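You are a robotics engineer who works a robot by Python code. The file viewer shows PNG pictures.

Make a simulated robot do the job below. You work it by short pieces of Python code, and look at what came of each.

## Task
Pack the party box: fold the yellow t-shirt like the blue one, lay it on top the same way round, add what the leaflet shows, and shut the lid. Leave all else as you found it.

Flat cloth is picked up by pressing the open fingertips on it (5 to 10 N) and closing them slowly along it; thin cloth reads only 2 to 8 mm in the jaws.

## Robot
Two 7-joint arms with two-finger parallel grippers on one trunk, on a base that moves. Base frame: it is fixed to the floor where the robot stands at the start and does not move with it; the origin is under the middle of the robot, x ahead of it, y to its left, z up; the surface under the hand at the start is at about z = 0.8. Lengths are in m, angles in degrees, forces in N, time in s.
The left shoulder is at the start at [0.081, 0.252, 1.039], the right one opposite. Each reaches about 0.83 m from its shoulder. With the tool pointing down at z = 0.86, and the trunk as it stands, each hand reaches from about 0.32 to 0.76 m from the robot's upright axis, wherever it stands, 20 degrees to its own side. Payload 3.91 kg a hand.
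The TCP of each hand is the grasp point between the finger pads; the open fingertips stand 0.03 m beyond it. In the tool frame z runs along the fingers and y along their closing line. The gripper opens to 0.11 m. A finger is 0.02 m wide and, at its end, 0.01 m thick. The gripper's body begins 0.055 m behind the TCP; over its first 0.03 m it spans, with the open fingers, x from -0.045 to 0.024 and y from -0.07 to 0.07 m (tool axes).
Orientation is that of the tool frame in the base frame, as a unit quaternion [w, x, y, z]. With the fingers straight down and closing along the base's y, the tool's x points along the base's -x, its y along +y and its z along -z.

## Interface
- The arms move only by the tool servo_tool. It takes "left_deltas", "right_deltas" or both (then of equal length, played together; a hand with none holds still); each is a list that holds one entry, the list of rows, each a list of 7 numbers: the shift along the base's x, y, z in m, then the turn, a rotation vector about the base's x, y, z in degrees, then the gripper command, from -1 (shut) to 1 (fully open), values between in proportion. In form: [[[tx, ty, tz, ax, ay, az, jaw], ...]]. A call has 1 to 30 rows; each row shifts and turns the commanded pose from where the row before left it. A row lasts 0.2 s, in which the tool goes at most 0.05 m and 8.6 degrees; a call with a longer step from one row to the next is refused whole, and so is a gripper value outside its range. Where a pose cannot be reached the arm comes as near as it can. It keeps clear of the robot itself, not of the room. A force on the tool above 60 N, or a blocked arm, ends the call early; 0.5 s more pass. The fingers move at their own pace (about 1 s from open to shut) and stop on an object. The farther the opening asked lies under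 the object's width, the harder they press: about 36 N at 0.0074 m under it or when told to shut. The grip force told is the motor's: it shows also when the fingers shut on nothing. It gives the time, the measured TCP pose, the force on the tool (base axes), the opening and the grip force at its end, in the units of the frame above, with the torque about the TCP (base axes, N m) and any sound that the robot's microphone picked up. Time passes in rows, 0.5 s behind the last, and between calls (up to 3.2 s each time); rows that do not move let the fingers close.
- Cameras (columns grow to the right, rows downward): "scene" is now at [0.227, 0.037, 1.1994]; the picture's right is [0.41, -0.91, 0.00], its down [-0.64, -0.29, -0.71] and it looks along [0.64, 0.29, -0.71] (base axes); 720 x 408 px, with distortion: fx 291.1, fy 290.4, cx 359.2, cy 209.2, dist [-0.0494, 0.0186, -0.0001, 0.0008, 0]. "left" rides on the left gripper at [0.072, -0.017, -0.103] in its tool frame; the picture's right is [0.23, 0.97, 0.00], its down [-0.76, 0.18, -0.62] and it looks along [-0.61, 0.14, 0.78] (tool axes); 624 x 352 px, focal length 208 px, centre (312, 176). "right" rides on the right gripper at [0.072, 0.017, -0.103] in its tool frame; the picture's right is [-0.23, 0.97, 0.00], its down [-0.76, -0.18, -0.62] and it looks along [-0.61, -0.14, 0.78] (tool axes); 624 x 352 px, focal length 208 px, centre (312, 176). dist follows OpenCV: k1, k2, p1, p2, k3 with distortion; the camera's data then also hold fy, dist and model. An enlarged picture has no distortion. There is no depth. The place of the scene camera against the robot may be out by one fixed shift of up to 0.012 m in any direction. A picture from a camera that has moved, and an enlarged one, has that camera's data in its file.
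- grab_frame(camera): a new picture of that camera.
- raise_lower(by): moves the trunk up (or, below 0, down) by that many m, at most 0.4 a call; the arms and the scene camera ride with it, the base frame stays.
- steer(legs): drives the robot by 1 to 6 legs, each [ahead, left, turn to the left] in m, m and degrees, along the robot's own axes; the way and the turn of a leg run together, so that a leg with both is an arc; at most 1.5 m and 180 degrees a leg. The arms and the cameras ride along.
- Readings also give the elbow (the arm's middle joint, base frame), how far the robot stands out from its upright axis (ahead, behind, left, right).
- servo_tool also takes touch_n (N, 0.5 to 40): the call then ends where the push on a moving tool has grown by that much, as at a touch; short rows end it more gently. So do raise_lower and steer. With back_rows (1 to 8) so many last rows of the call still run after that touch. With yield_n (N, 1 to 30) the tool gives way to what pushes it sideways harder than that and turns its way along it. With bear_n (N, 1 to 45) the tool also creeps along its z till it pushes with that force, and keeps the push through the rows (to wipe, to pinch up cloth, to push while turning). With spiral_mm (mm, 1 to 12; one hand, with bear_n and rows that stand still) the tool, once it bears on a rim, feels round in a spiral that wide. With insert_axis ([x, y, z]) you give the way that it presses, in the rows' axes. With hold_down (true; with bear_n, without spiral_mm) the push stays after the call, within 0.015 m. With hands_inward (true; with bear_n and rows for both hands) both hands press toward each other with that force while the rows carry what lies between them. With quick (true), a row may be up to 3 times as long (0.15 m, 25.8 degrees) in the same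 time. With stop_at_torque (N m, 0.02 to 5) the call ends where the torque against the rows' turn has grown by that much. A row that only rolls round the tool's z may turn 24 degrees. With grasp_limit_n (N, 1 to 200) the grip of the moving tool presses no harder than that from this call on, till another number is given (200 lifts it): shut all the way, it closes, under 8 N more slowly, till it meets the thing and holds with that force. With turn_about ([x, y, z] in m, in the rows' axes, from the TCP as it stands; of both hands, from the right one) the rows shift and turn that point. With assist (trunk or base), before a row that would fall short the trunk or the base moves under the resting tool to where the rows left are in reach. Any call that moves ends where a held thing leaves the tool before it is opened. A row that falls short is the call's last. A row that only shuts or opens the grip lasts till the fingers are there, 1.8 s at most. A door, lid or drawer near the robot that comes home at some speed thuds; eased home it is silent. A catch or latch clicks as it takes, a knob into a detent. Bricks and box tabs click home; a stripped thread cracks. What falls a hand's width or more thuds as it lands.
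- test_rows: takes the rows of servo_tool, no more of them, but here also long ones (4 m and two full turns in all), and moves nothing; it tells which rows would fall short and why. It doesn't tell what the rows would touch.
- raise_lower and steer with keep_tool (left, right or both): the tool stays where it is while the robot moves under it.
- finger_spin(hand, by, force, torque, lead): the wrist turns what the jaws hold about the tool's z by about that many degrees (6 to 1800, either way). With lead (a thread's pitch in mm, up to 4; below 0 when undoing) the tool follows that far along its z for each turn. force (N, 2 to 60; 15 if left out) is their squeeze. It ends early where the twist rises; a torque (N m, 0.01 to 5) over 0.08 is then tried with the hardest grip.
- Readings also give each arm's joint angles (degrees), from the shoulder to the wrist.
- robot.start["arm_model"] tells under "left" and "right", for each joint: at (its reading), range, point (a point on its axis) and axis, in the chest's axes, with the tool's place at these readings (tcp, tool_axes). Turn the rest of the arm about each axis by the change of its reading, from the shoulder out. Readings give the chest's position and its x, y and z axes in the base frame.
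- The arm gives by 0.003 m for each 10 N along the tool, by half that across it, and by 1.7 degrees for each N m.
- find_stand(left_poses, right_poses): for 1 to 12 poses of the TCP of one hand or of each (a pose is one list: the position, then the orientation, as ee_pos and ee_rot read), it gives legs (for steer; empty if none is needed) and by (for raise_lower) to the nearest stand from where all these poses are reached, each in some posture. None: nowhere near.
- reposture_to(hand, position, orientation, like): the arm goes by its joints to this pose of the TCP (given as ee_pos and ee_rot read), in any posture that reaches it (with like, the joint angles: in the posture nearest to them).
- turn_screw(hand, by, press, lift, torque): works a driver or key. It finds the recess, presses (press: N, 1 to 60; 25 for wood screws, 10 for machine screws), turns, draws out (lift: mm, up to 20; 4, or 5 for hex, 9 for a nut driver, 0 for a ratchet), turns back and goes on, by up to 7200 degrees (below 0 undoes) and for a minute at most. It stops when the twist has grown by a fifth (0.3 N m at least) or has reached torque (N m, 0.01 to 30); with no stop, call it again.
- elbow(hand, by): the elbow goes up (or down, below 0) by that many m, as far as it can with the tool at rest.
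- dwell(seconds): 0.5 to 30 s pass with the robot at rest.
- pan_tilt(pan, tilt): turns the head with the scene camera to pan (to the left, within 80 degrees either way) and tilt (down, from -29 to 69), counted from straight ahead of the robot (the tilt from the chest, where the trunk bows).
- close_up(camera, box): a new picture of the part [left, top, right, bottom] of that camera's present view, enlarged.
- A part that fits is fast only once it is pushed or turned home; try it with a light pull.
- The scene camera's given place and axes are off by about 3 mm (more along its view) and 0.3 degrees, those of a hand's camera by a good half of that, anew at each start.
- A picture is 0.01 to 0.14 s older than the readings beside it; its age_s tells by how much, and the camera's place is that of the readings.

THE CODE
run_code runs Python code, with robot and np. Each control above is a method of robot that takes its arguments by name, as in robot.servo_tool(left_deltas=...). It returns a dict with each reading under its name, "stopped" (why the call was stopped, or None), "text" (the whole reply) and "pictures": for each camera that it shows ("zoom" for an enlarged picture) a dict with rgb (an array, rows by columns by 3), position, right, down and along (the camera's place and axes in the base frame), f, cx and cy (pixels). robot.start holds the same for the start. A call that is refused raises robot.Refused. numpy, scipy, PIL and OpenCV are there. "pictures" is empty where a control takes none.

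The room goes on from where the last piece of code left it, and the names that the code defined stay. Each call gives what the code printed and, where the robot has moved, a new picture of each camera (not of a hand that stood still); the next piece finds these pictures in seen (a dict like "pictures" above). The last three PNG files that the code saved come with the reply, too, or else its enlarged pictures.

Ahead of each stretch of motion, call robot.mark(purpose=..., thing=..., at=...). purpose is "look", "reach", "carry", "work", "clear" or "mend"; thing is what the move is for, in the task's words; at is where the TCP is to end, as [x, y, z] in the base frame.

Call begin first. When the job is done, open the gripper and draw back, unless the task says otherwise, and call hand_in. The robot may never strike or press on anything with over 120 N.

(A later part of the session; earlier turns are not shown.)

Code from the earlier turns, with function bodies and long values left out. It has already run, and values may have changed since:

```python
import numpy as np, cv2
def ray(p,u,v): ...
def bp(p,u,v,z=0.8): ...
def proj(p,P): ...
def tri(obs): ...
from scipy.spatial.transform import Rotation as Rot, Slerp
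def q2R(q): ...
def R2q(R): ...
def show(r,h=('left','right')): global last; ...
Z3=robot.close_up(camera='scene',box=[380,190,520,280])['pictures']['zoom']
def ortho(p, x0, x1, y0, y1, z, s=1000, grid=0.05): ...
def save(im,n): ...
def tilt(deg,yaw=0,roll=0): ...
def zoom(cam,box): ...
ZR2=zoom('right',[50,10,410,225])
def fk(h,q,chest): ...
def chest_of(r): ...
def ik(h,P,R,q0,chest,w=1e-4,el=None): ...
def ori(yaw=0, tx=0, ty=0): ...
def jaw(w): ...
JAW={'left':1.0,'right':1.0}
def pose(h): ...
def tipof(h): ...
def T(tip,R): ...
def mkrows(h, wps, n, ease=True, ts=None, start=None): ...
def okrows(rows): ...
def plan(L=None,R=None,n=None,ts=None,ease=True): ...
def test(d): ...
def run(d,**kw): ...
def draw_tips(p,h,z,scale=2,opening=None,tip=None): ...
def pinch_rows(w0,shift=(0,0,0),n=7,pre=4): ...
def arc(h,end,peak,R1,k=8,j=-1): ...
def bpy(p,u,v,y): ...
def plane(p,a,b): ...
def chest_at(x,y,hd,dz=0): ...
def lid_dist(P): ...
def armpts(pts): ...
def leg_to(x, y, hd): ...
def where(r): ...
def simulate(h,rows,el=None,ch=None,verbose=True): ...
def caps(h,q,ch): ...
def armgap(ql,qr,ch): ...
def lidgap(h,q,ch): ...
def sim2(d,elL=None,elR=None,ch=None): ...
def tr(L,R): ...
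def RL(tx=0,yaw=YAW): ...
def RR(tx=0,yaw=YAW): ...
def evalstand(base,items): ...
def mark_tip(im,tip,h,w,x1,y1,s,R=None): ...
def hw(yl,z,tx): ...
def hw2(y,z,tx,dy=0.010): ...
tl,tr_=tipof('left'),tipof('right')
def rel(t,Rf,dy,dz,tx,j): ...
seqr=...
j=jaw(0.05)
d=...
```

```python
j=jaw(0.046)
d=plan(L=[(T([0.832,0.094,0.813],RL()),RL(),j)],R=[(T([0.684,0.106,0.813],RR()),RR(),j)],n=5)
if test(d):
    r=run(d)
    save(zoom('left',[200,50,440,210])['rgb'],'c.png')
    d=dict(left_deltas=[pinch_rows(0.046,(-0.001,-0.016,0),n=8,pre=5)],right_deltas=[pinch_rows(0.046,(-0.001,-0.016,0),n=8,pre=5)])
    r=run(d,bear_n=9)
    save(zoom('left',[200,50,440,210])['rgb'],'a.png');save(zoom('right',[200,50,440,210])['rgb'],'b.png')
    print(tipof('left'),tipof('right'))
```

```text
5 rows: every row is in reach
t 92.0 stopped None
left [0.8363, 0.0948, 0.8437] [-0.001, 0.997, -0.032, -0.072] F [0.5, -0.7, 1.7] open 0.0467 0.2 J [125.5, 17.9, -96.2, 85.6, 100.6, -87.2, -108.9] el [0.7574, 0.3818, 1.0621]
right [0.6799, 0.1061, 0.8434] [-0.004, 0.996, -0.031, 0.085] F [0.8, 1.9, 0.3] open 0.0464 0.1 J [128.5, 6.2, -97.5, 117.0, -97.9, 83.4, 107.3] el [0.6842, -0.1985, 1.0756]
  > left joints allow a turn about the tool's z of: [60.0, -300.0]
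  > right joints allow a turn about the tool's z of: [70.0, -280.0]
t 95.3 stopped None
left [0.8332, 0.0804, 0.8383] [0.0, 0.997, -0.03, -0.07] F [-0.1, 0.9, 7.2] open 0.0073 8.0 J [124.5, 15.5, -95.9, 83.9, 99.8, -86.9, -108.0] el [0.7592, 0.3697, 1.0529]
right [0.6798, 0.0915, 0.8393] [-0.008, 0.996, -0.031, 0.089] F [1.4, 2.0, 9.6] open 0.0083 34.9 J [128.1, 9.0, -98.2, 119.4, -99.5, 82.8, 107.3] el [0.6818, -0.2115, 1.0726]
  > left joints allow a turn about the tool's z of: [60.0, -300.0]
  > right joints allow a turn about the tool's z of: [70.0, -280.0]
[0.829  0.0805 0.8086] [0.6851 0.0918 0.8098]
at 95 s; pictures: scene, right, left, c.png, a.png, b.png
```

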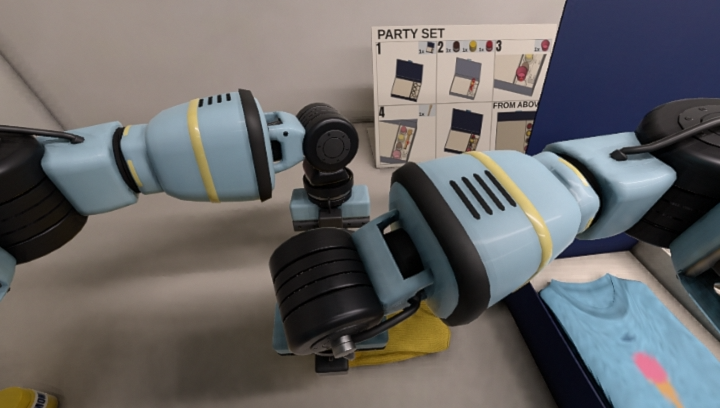

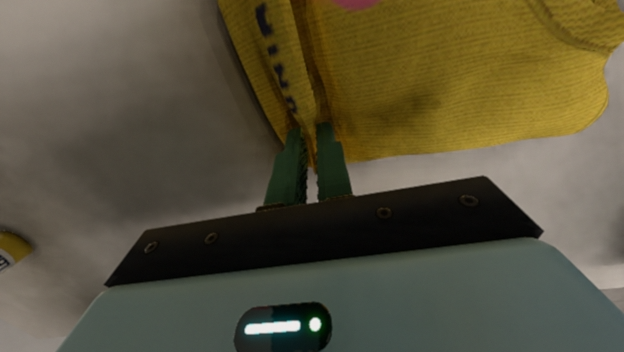

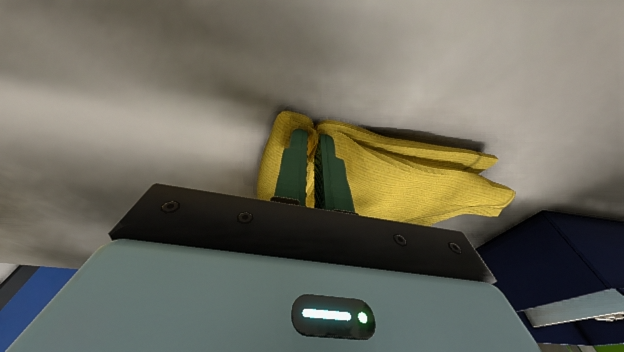

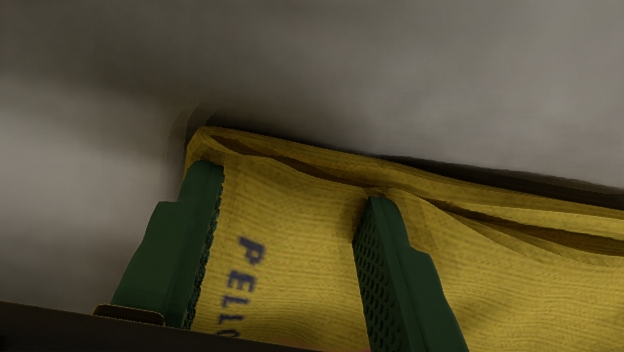

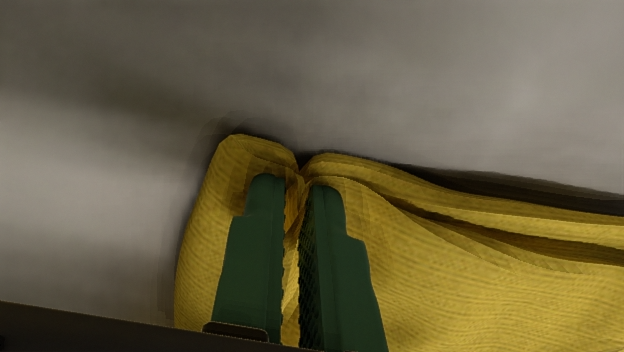

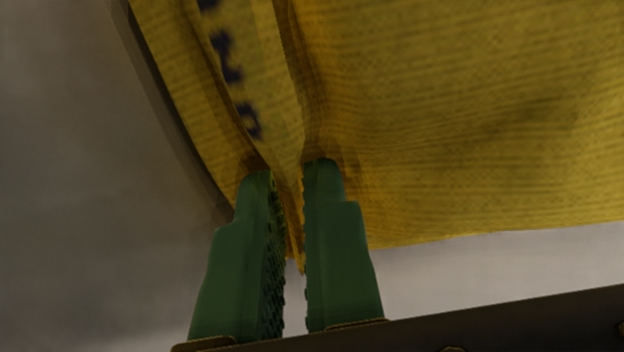

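```python
tl,tr_=tipof('left'),tipof('right')
robot.mark(purpose='carry',thing='yellow t-shirt',at=[0.57,-0.385,0.86])
d=plan(L=[(T(tl+[0,-0.01,0.08],RL()),RL(),-1)],R=[(T(tr_+[0,-0.01,0.08],RR()),RR(),-1)],n=8)
if test(d):
    r=run(d)
    save(zoom('left',[200,30,500,210])['rgb'],'a.png');save(zoom('scene',[260,280,480,400])['rgb'],'b.png')
```

```text
8 rows: every row is in reach
t 97.3 stopped None
left [0.8343, 0.0679, 0.9143] [0.002, 0.997, -0.03, -0.072] F [0.3, 0.1, -1.3] open 0.0061 5.3 J [130.8, 13.6, -91.6, 81.4, 105.3, -93.5, -107.5] el [0.7585, 0.3601, 1.091]
right [0.6794, 0.0818, 0.9144] [-0.001, 0.996, -0.031, 0.083] F [0.1, 0.2, 0.2] open 0.0082 34.2 J [134.5, 11.5, -89.5, 119.6, -88.3, 88.8, 104.0] el [0.6745, -0.2258, 1.1126]
  > left joints allow a turn about the tool's z of: [60.0, -310.0]
  > right joints allow a turn about the tool's z of: [70.0, -270.0]
at 97 s; pictures: scene, right, left, a.png, b.png
```

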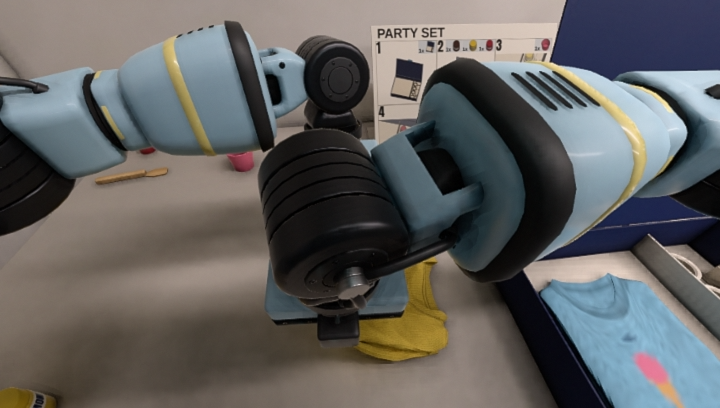

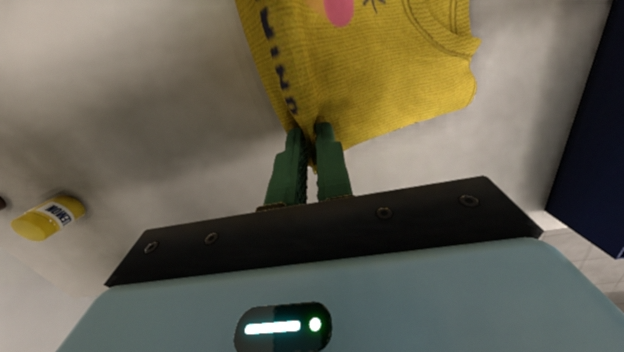

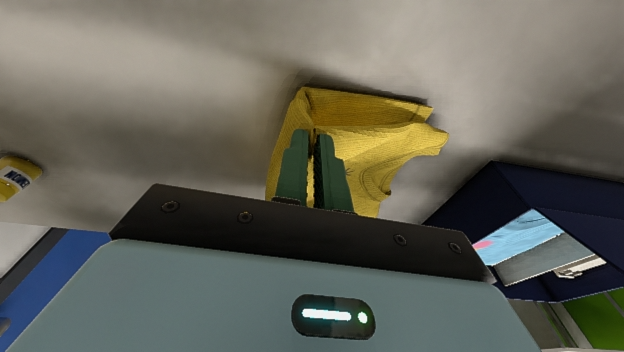

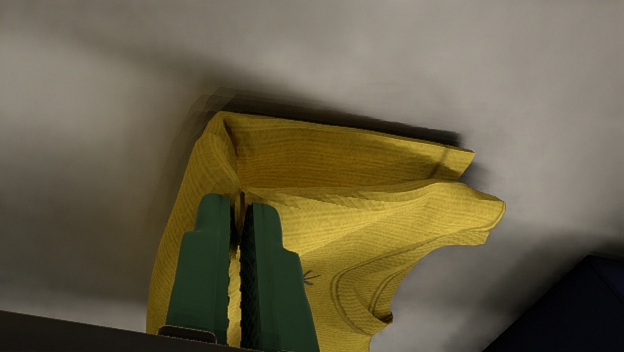

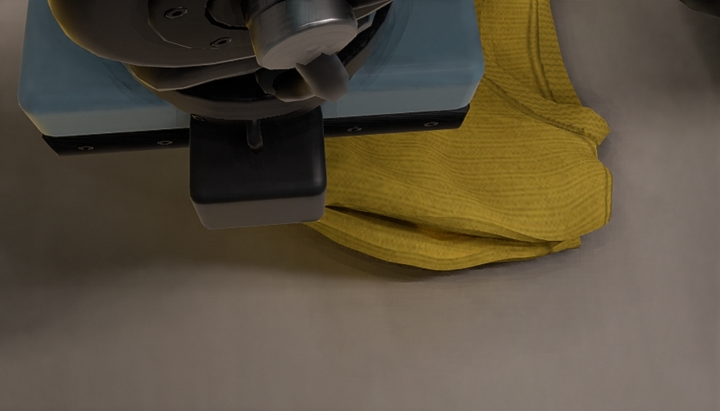

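```python
robot.mark(purpose='mend',thing='yellow t-shirt',at=[0.833,0.08,0.838])
d=plan(L=[(T([0.829,0.081,0.814],RL()),RL(),-1)],R=[(T([0.685,0.092,0.813],RR()),RR(),-1)],n=8)
r=run(d)
rl=[[0,0.0035,0,0,0,0,jaw(0.008+0.009*i)] for i in range(1,6)]+[[0,0.002,0.008,0,0,0,jaw(0.062)],[0,0.002,0.012,0,0,0,jaw(0.062)]]
r=run(dict(left_deltas=[rl]))
Ll=robot.grab_frame(camera='left')['pictures']['left']
save(zoom('left',[170,30,500,210])['rgb'],'a.png')
a=ortho(Ll,0.72,0.9,-0.04,0.2,0.818,3000,0.02);mark_tip(a,tipof('left'),'left',0.062,0.9,0.2,3000);save(a,'b.png');print(tipof('left'))
```

```text
t 99.3 stopped None
left [0.8344, 0.0808, 0.8426] [0.005, 0.997, -0.033, -0.07] F [-0.4, 0.5, 1.6] open 0.0061 4.9 J [125.0, 16.2, -95.3, 84.8, 100.0, -87.1, -108.1] el [0.7567, 0.3725, 1.0551]
right [0.6798, 0.091, 0.8448] [-0.001, 0.996, -0.032, 0.087] F [-0.2, 0.1, 2.2] open 0.0081 34.4 J [128.9, 8.6, -97.6, 119.1, -98.1, 83.8, 107.1] el [0.6819, -0.2116, 1.0763]
  > left joints allow a turn about the tool's z of: [60.0, -300.0]
  > right joints allow a turn about the tool's z of: [70.0, -280.0]
t 101.2 stopped None
left [0.8326, 0.1042, 0.8622] [0.005, 0.997, -0.033, -0.069] F [1.3, 0.2, -0.1] open 0.0624 0.1 J [126.4, 20.2, -93.7, 88.5, 100.8, -89.2, -108.1] el [0.7545, 0.3945, 1.0617]
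  > left joints allow a turn about the tool's z of: [60.0, -300.0]
[0.8285 0.104  0.8325]
at 101 s; pictures: scene, right, left, a.png, b.png
```

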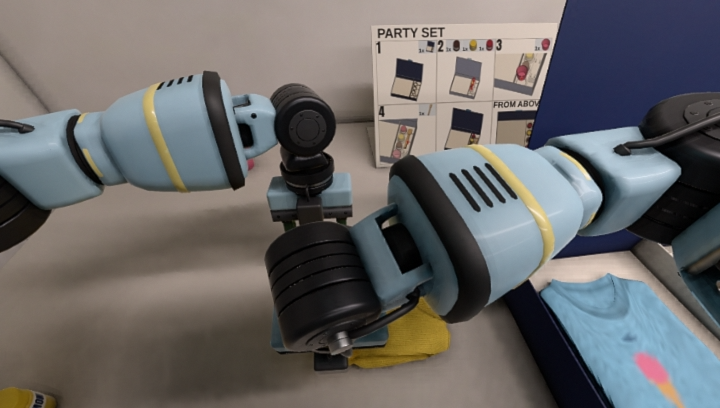

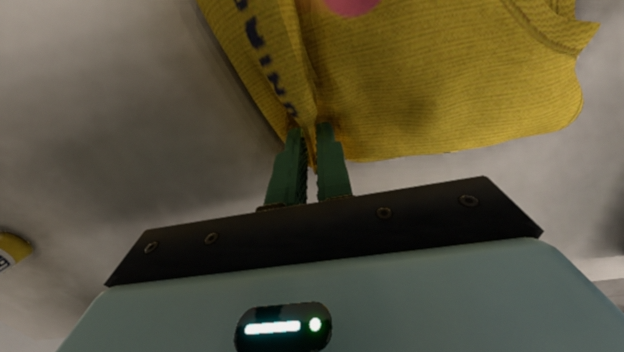

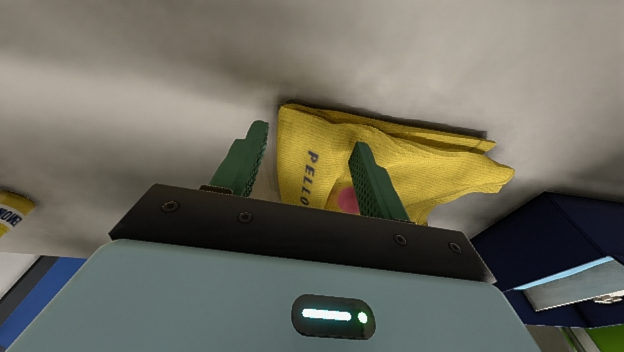

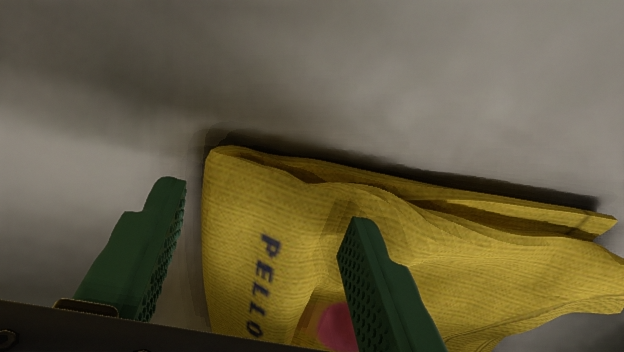

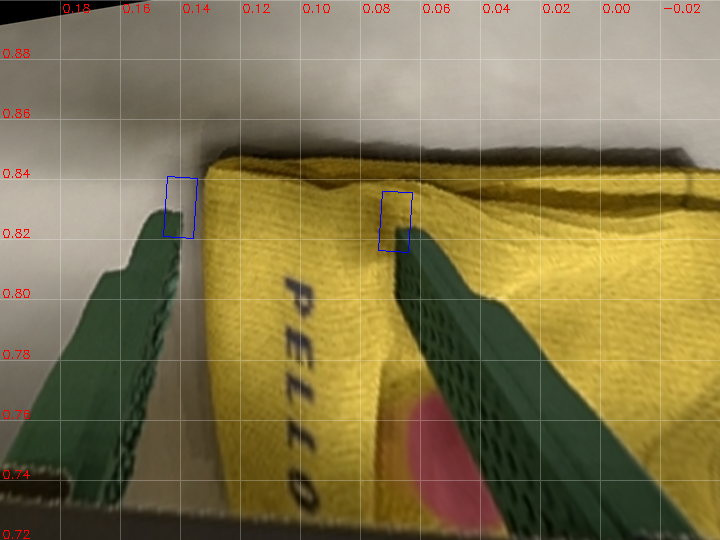

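```python
j=jaw(0.060)
d=plan(L=[(T([0.824,0.091,0.830],RL()),RL(),JAW['left']),(T([0.824,0.091,0.812],RL()),RL(),JAW['left'])],n=4)
r=run(d)
rows=pinch_rows(0.062,(-0.001,-0.022,0),n=10,pre=4)+[[0,0,0,0,0,0,-1]]*3
r=run(dict(left_deltas=[rows]),bear_n=10)
save(zoom('left',[200,50,440,210])['rgb'],'a.png');print(tipof('left'))
```

```text
t 102.4 stopped None
left [0.8278, 0.09, 0.844] [-0.001, 0.997, -0.032, -0.071] F [-0.6, -0.1, 0.5] open 0.0624 0.1 J [125.1, 17.8, -93.8, 87.4, 99.4, -88.9, -106.7] el [0.7573, 0.3831, 1.0495]
  > left joints allow a turn about the tool's z of: [60.0, -300.0]
t 106.1 stopped None
left [0.827, 0.0691, 0.8381] [0.003, 0.997, -0.033, -0.07] F [-0.8, 2.9, 9.3] open 0.0104 33.3 J [124.1, 14.5, -93.4, 84.6, 98.6, -88.6, -106.2] el [0.7569, 0.3593, 1.0412]
  > left joints allow a turn about the tool's z of: [60.0, -300.0]
[0.8228 0.0691 0.8084]
at 106 s; pictures: scene, left, a.png
```

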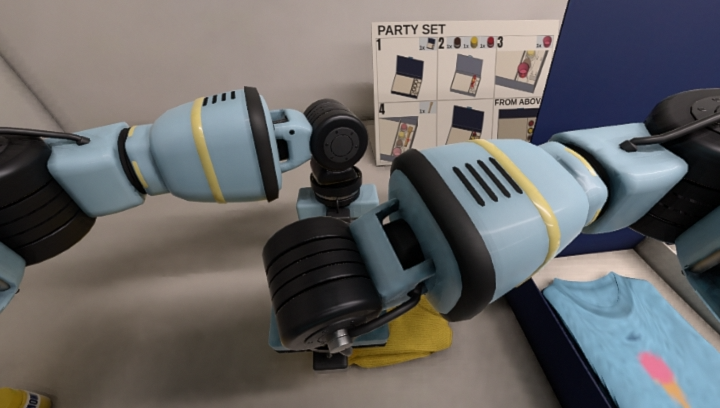

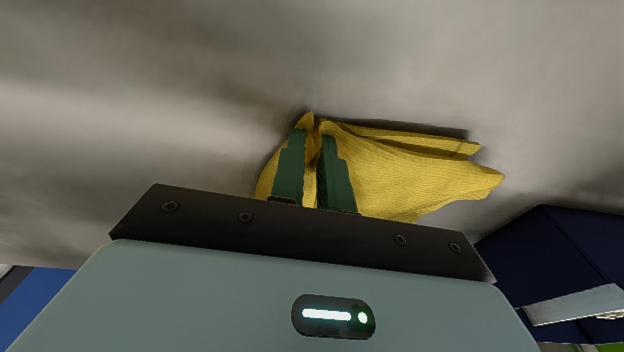

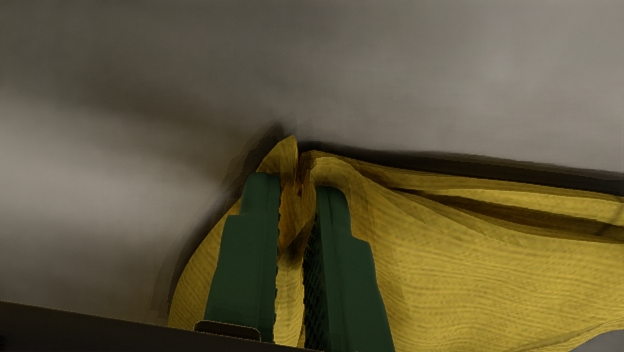

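```python
tl,tr_=tipof('left'),tipof('right')
robot.mark(purpose='carry',thing='yellow t-shirt',at=[0.57,-0.385,0.86])
d=plan(L=[(T([0.823,0.066,0.905],RL()),RL(),-1)],R=[(T([0.685,0.079,0.915],RR()),RR(),-1)],n=8)
if test(d):
    r=run(d)
    save(zoom('left',[200,30,500,210])['rgb'],'a.png');save(zoom('scene',[260,280,480,400])['rgb'],'b.png')
```

```text
8 rows: every row is in reach
t 108.1 stopped None
left [0.8261, 0.0658, 0.9307] [-0.001, 0.997, -0.029, -0.068] F [0.0, -0.6, 0.1] open 0.0099 33.1 J [132.6, 13.3, -88.2, 82.4, 105.7, -97.0, -105.2] el [0.7536, 0.3556, 1.0875]
right [0.6802, 0.0797, 0.943] [-0.001, 0.996, -0.032, 0.087] F [-0.2, 0.5, -0.7] open 0.0081 34.3 J [139.3, 11.7, -86.0, 118.4, -83.0, 90.8, 103.0] el [0.6703, -0.2292, 1.1288]
  > left joints allow a turn about the tool's z of: [60.0, -310.0]
  > right joints allow a turn about the tool's z of: [70.0, -270.0]
at 108 s; pictures: scene, right, left, a.png, b.png
```

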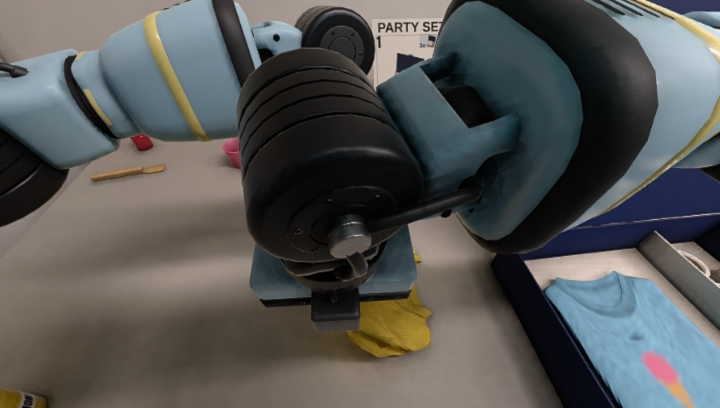

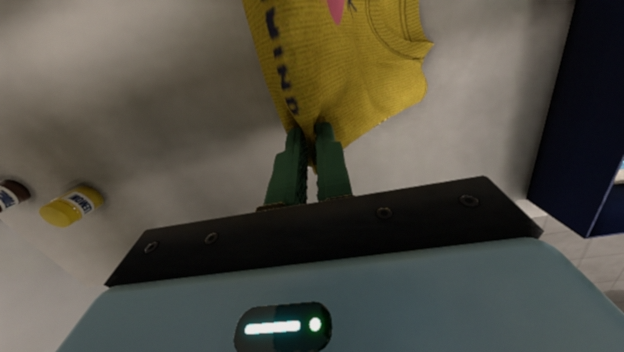

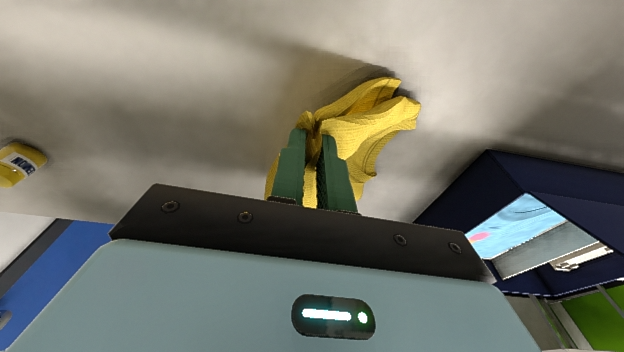

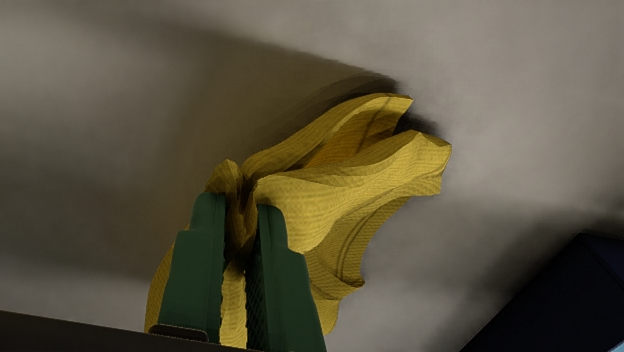

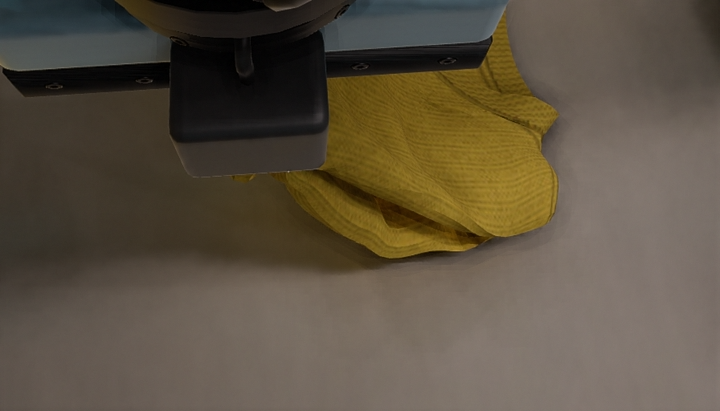

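```python
r=robot.raise_lower(by=0.165);show(r);where(r);print(r['chest axes'],tipof('left'),tipof('right'))
```

```text
t 110.9 stopped None
left [0.8266, 0.0646, 1.0935] [-0.001, 0.997, -0.029, -0.07] F [-0.1, 0.1, 0.0] open 0.0099 33.3 J [100.7, 5.9, -63.7, 70.6, 81.5, -114.2, -112.6] el [0.7149, 0.3214, 1.1773]
right [0.6808, 0.0787, 1.1064] [-0.005, 0.996, -0.032, 0.087] F [0.6, -0.5, -0.3] open 0.0081 34.3 J [115.8, 12.7, -82.2, 112.7, -89.5, 95.9, 95.8] el [0.6333, -0.227, 1.2593]
base [0.3136, 0.1118, -7.6] out [0.631, 0.28, 0.337, 0.357] chest [0.3326, 0.1114, 1.2154] [0.9414, -0.1295, -0.3115] [-0.466, 0.049]
[[0.9414, -0.1295, -0.3115], [0.1363, 0.9907, 0.0001], [0.3086, -0.0425, 0.9502]] [0.8224 0.0648 1.0638] [0.686  0.0788 1.0769]
at 111 s; pictures: scene, right, left
```

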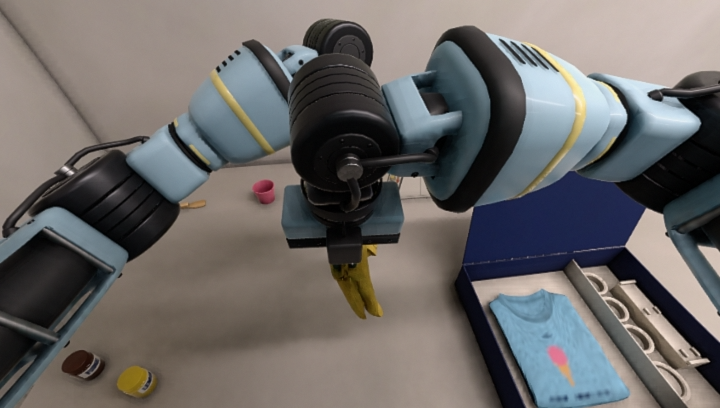

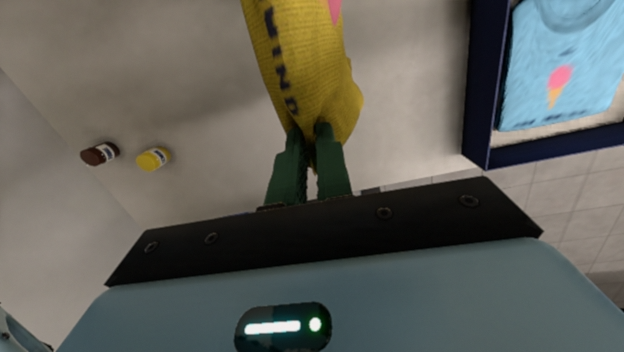

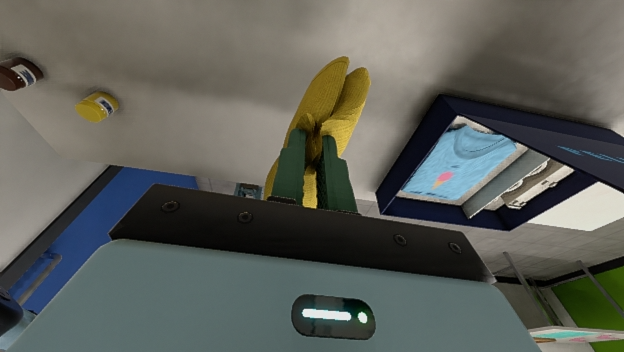

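```python
def rigid(ang,shift,k=6):
    c=(tipof('left')+tipof('right'))/2;W={}
    for h in ('left','right'):
        P,R=pose(h);W[h]=[]
        for i in range(1,k+1):
            s=i/k;Rz=Rot.from_euler('z',ang*s,degrees=True)
            W[h].append((c+Rz.apply(P-c)+np.array(shift)*s,Rz*R,JAW[h]))
    return W
W=rigid(85.5,[0.0,-0.02,0.0])
d=plan(L=W['left'],R=W['right'],n=18,ts=np.arange(1,7)/6)
sim2(d,elL=1.22,elR=1.25)
if test(d):
    r=run(d);print(tipof('left'),tipof('right'));where(r)
```

```text
gap [0.028 0.032 0.036 0.042 0.043 0.043 0.043 0.043 0.043 0.043 0.043 0.043
 0.043 0.043 0.043 0.043 0.043 0.043] 
lid 0.159 0.097 elY 0.446 err 0.0 [109.  28. -79. 104.  95. -93. -14.] [115.  30. -84. 105. -78.  88. -14.]
18 rows: every row is in reach
t 116.6 stopped None
left [0.7665, 0.1251, 1.0953] [0.047, 0.752, 0.655, -0.053] F [0.2, 0.3, -0.1] open 0.0091 29.8 J [105.1, 27.4, -74.1, 103.6, 92.9, -96.9, -13.7] el [0.7067, 0.4451, 1.2024]
right [0.7417, -0.0201, 1.1078] [-0.062, 0.752, 0.653, 0.061] F [-0.2, 0.2, 1.0] open 0.0081 32.4 J [107.8, 29.2, -75.4, 104.3, -83.1, 94.6, -13.7] el [0.5991, -0.3177, 1.2182]
  > left joints allow a turn about the tool's z of: [150.0, -180.0]
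  > right joints allow a turn about the tool's z of: [190.0, -150.0]
[0.766  0.1209 1.0656] [ 0.742  -0.0149  1.0783]
base [0.3136, 0.1119, -7.6] out [0.505, 0.28, 0.448, 0.457] chest [0.3318, 0.1124, 1.2173] [0.9429, -0.1297, -0.3069] [-0.466, 0.049]
at 117 s; pictures: scene, right, left
```

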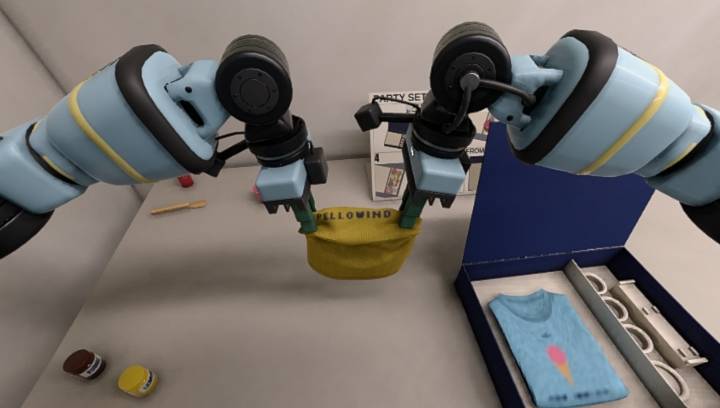

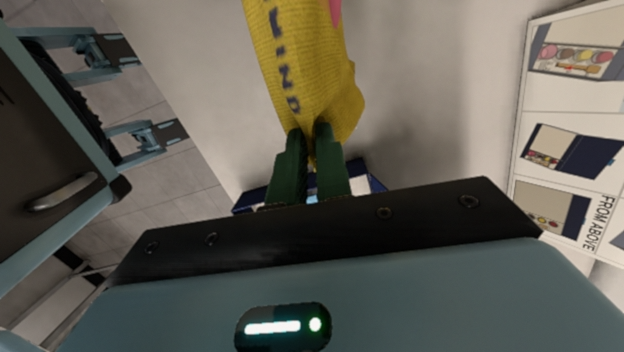

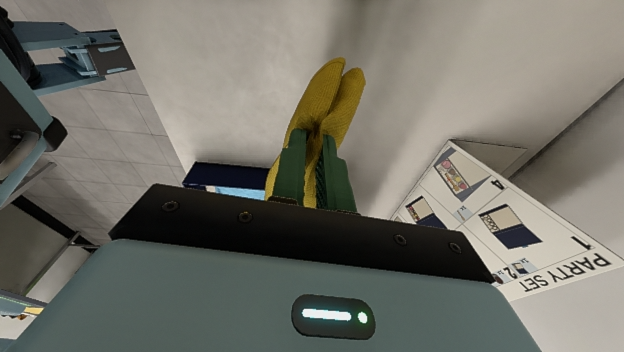

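```python
S4=seen['scene']
a=zoom('right',[490,110,624,270])['rgb'];save(np.ascontiguousarray(np.rot90(a,1)),'a.png')
ZB=zoom('scene',[450,240,720,408]);save(ZB['rgb'],'b.png')
save(ortho(ZB,0.44,0.85,-0.62,-0.12,0.81,2000),'c.png')
```

```text
at 117 s; pictures: a.png, b.png, c.png
```

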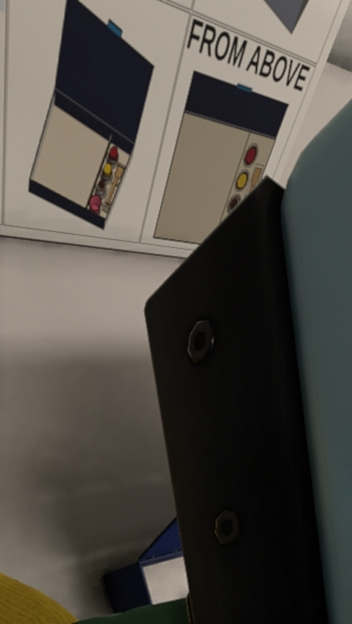

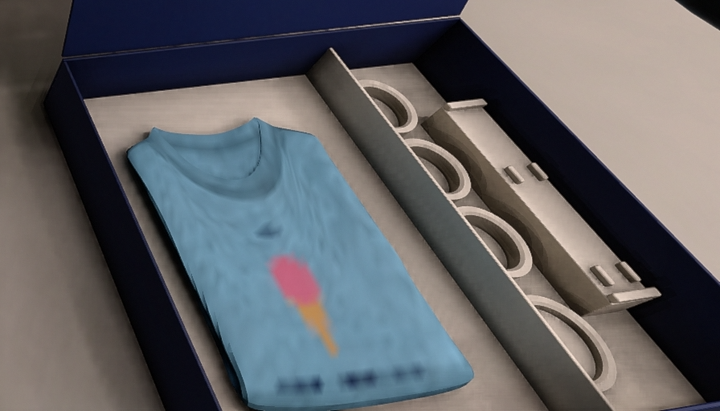

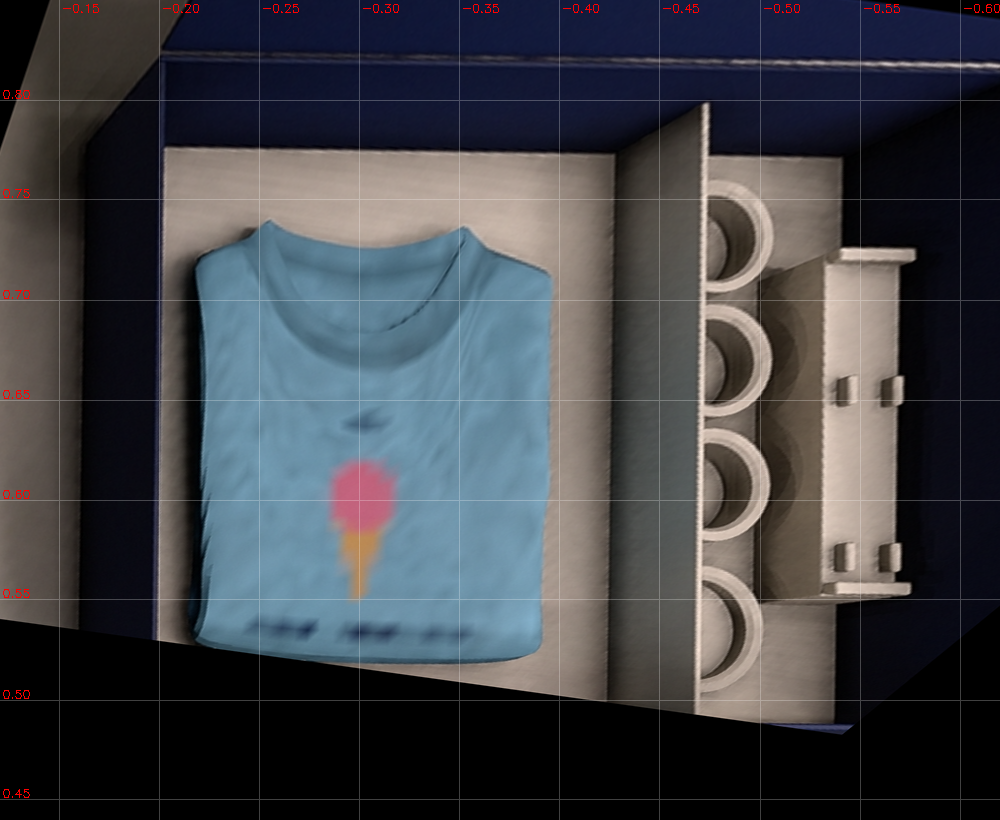

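```python
o,dd=ray(S4,355,279)
for x in (0.735,0.755,0.775): print(o+dd*(x-o[0])/dd[0])
print(tri([(seen['left'],366,68),(seen['left'],366,68.01)])[0] if 0 else '')
r=robot.steer(legs=[leg_to(0.19,-0.312,0)]);show(r);where(r)
r=robot.pan_tilt(pan=0,tilt=64);last=r
print(tipof('left'),tipof('right'))
```

```text
[0.735  0.0639 0.9479]
[0.755  0.0617 0.915 ]
[0.775  0.0595 0.8821]

t 121.9 stopped None
left [0.6372, -0.2271, 1.0946] [0.05, 0.705, 0.705, -0.049] F [-0.9, -0.1, -0.4] open 0.009 30.6 J [105.1, 27.4, -74.1, 103.6, 92.9, -96.9, -13.8] el [0.5344, 0.0791, 1.2032]
right [0.6326, -0.3754, 1.1082] [-0.067, 0.705, 0.704, 0.057] F [0.2, 0.2, 0.0] open 0.0081 32.8 J [107.8, 29.2, -75.4, 104.3, -83.1, 94.6, -13.7] el [0.5334, -0.6898, 1.2179]
base [0.1902, -0.2985, -0.1] out [0.505, 0.28, 0.447, 0.457] chest [0.2089, -0.3012, 1.2169] [0.9517, 0.0022, -0.307] [-0.466, 0.048]
[ 0.637  -0.2312  1.065 ] [ 0.632  -0.3701  1.0788]
at 123 s; pictures: scene, right, left
```

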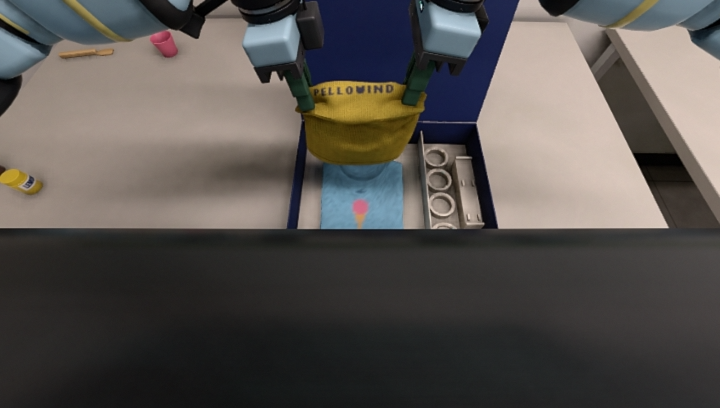

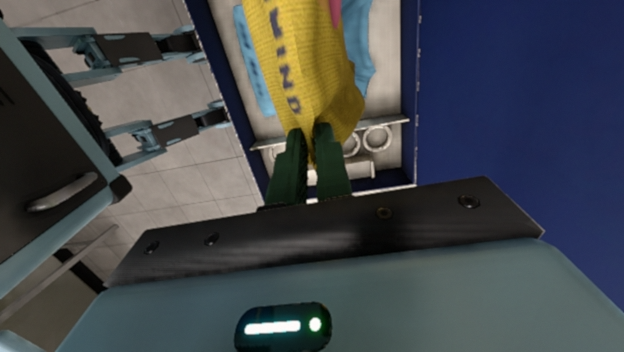

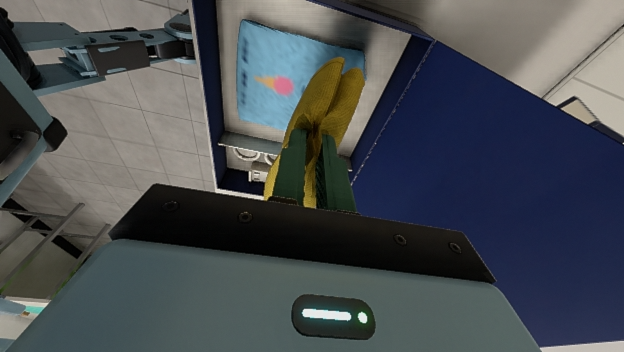

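```python
S5=seen['scene'];print(S5['position'],S5['along'],S4['position'],S4['along'])
L5=seen['left'];R5=seen['right']
r=robot.pan_tilt(pan=0,tilt=48);last=r
S6=robot.grab_frame(camera='scene')['pictures']['scene'];print(S6['position'])
print('blue corners',tri([(L5,241,20),(ZR2,483,93),(ZB,246,404)]),tri([(L5,237,121),(ZR2,294,131),(ZB,472,376)]),tri([(L5,364,52),(ZB,127,155),(Z3,75,82)]))
print('scoop',tri([(L5,284,86),(ZB,292,277),(ZR2,410,191),(Z3,340,214),(S5,360,206)]))
def bpy(p,u,v,y):
    o,d=ray(p,u,v); return o+d*(y-o[1])/d[1]
for y in (-0.215,-0.225,-0.235): print(bpy(L5,343,58,y),bpy(L5,360,68,y))
```

```text
[ 0.3257 -0.3003  1.3585] [ 0.438  0.001 -0.899] [0.4696 0.0931 1.3848] [ 0.7002 -0.0962 -0.7074]
[ 0.3454 -0.3003  1.3801]
blue corners (array([ 0.5246, -0.2225,  0.81  ]), [0.0074173472181140185, 0.004192615778356927, 0.007999962063962852]) (array([ 0.517 , -0.3908,  0.818 ]), [0.009510611806953702, 0.004569839894737247, 0.010681540938985006]) (array([ 0.7158, -0.2207,  0.8124]), [0.005224506868413277, 0.003535406859666648, 0.002168688302755992])
scoop (array([ 0.5986, -0.3042,  0.8111]), [0.00653092280659753, 0.005996709851997605, 0.005748840805662763, 0.002574905507369353, 0.003020270789499668])
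[ 0.6674 -0.215   0.9114] [ 0.6864 -0.215   0.9311]
[ 0.6737 -0.225   0.8743] [ 0.6953 -0.225   0.8966]
[ 0.68   -0.235   0.8372] [ 0.7041 -0.235   0.8622]
at 124 s; pictures: scene
```

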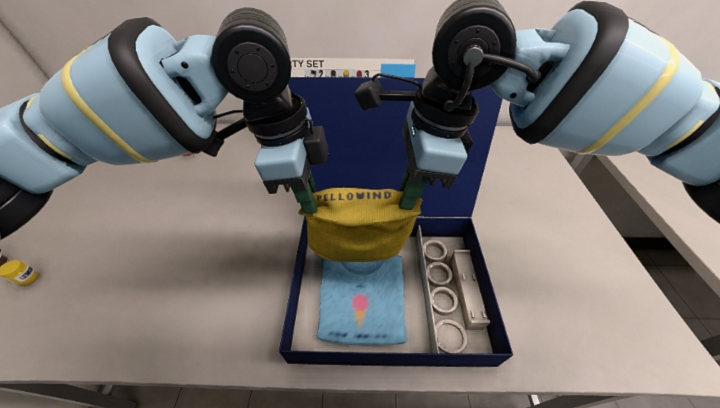

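```python
ZB2=zoom('scene',[270,205,530,375]);save(ZB2['rgb'],'a.png')
save(ortho(ZB2,0.44,0.85,-0.62,-0.12,0.812,2000),'b.png')
L6=robot.grab_frame(camera='left')['pictures']['left']
save(ortho(L6,0.44,0.85,-0.62,-0.12,0.812,2000),'c.png')
print(tri([(L6,241,20),(S6,319,343)]),tri([(L6,237,121),(S6,405,342)]),tri([(L6,284,86),(S6,360,302)]))
```

```text
(array([ 0.5202, -0.2268,  0.8119]), [0.002621559994582286, 0.0026215599945823283]) (array([ 0.516 , -0.3847,  0.8373]), [0.003902730855182983, 0.0039027308551829324]) (array([ 0.5959, -0.3028,  0.8251]), [0.002094934586455717, 0.0020949345864556043])
at 126 s; pictures: a.png, b.png, c.png
```

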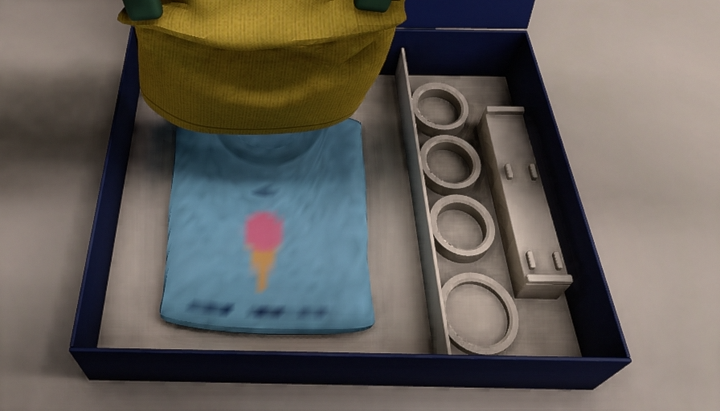

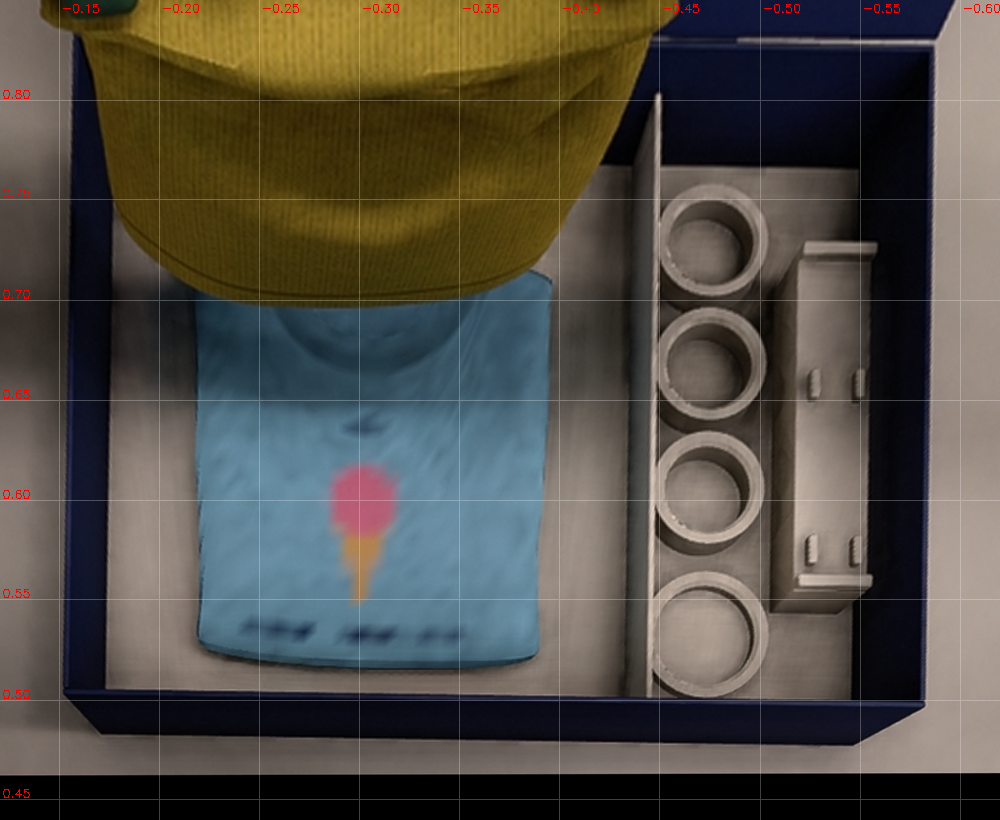

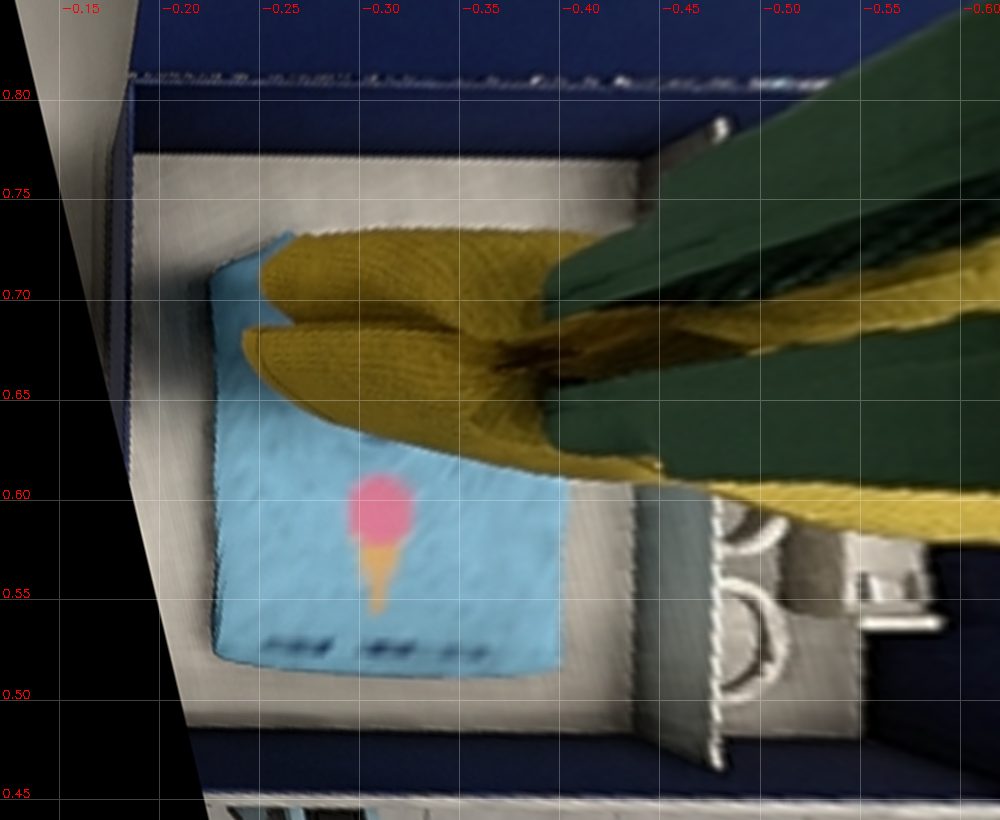

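```python
RLh,RRh=pose('left')[1],pose('right')[1]
def lay(x,z,f):
    # f: 0 hanging .. 1 lying; the left hand holds 13 mm deeper
    a=[x+0.002+0.0045*f,-0.2355,z-0.0065*(1-f)];b=[x-0.002-0.0045*f,-0.374,z+0.0065*(1-f)]
    return (T(a,RLh),RLh,-1),(T(b,RRh),RRh,-1)
W=[lay(0.672,1.04,0),lay(0.684,1.0,0),lay(0.667,0.965,0.15),lay(0.64,0.93,0.35)]
d=plan(L=[w[0] for w in W],R=[w[1] for w in W],n=16)
sim2(d,elL=1.17,elR=1.18)
if test(d):
    r=run(d);print(tipof('left'),tipof('right'))
    save(zoom('scene',[270,205,530,375])['rgb'],'a.png')
    save(ortho(robot.grab_frame(camera='left')['pictures']['left'],0.44,0.85,-0.5,-0.12,0.825,2000),'c.png')
```

```text
gap [0.045 0.045 0.045 0.045 0.044 0.044 0.044 0.044 0.043 0.043 0.043 0.043
 0.043 0.043 0.043 0.043] 
lid 0.066 0.07 elY 0.082 err 0.0 [100.  28. -92. 102.  84. -78. -16.] [102.  31. -93. 105. -93.  76. -16.]
16 rows: every row is in reach
t 129.6 stopped None
left [0.6433, -0.2323, 0.9565] [0.051, 0.705, 0.705, -0.049] F [-0.2, 0.5, -1.4] open 0.009 30.1 J [92.8, 27.6, -82.4, 102.2, 79.1, -85.4, -16.9] el [0.5275, 0.0802, 1.1337]
right [0.6372, -0.3788, 0.9641] [-0.067, 0.705, 0.704, 0.057] F [0.0, -0.2, -0.4] open 0.0081 32.8 J [94.3, 30.9, -83.3, 104.8, -97.7, 83.3, -17.0] el [0.521, -0.6989, 1.1445]
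  > left joints allow a turn about the tool's z of: [150.0, -190.0]
  > right joints allow a turn about the tool's z of: [190.0, -150.0]
[ 0.6434 -0.2365  0.9268] [ 0.6368 -0.3736  0.9346]
at 130 s; pictures: scene, right, left, a.png, c.png
```

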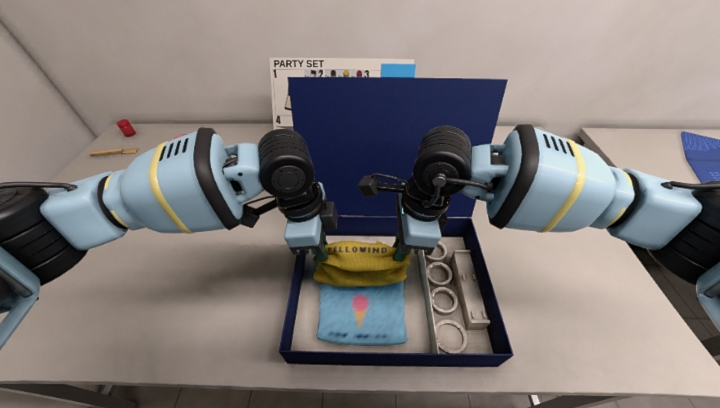

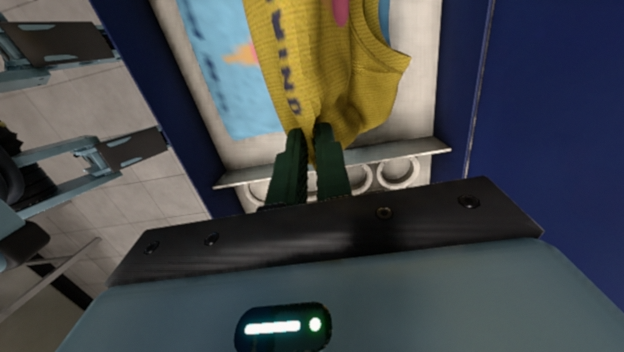

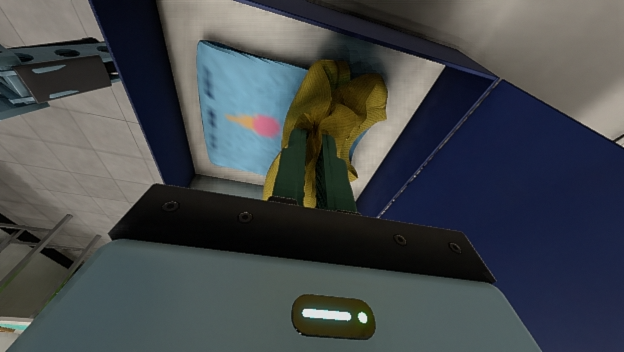

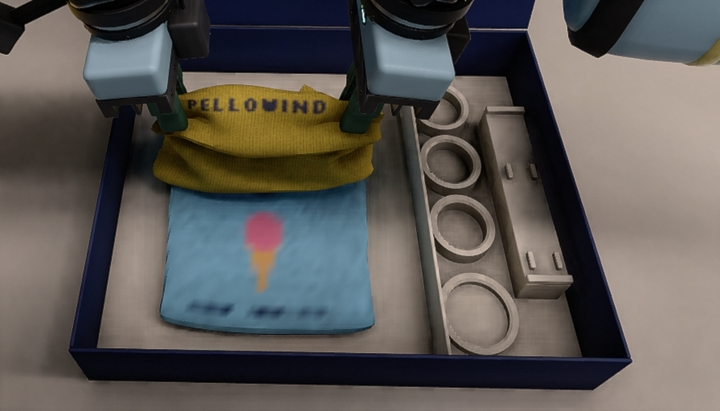

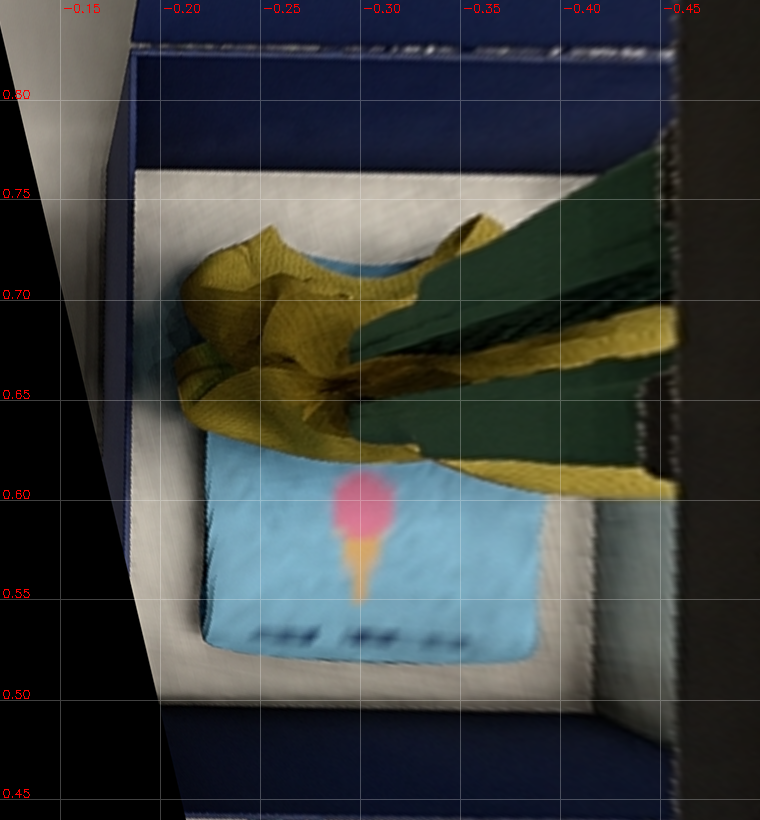

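```python
W=[lay(0.60,0.888,0.65),lay(0.574,0.85,0.9),lay(0.568,0.838,1)]
d=plan(L=[w[0] for w in W],R=[w[1] for w in W],n=12)
if test(d):
    r=run(d);print(tipof('left'),tipof('right'))
    save(zoom('scene',[270,205,530,375])['rgb'],'a.png')
    save(ortho(robot.grab_frame(camera='left')['pictures']['left'],0.44,0.85,-0.5,-0.12,0.828,2000),'b.png')
    save(ortho(robot.grab_frame(camera='right')['pictures']['right'],0.44,0.85,-0.5,-0.12,0.828,2000),'c.png')
```

```text
12 rows: every row is in reach
t 132.6 stopped None
left [0.574, -0.2328, 0.8679] [0.051, 0.705, 0.705, -0.049] F [0.5, -0.8, 1.6] open 0.009 29.7 J [82.6, 30.3, -88.7, 111.3, 66.6, -79.3, -8.9] el [0.5, 0.0929, 1.0823]
right [0.563, -0.38, 0.8679] [-0.067, 0.704, 0.704, 0.057] F [0.7, 0.2, 3.3] open 0.0081 32.2 J [84.1, 33.7, -91.4, 114.6, -112.0, 75.3, -8.0] el [0.4991, -0.7136, 1.0929]
  > left joints allow a turn about the tool's z of: [170.0, -210.0]
  > right joints allow a turn about the tool's z of: [210.0, -170.0]
[ 0.5741 -0.237   0.8382] [ 0.5626 -0.3748  0.8384]
at 133 s; pictures: scene, right, left, a.png, b.png, c.png
```

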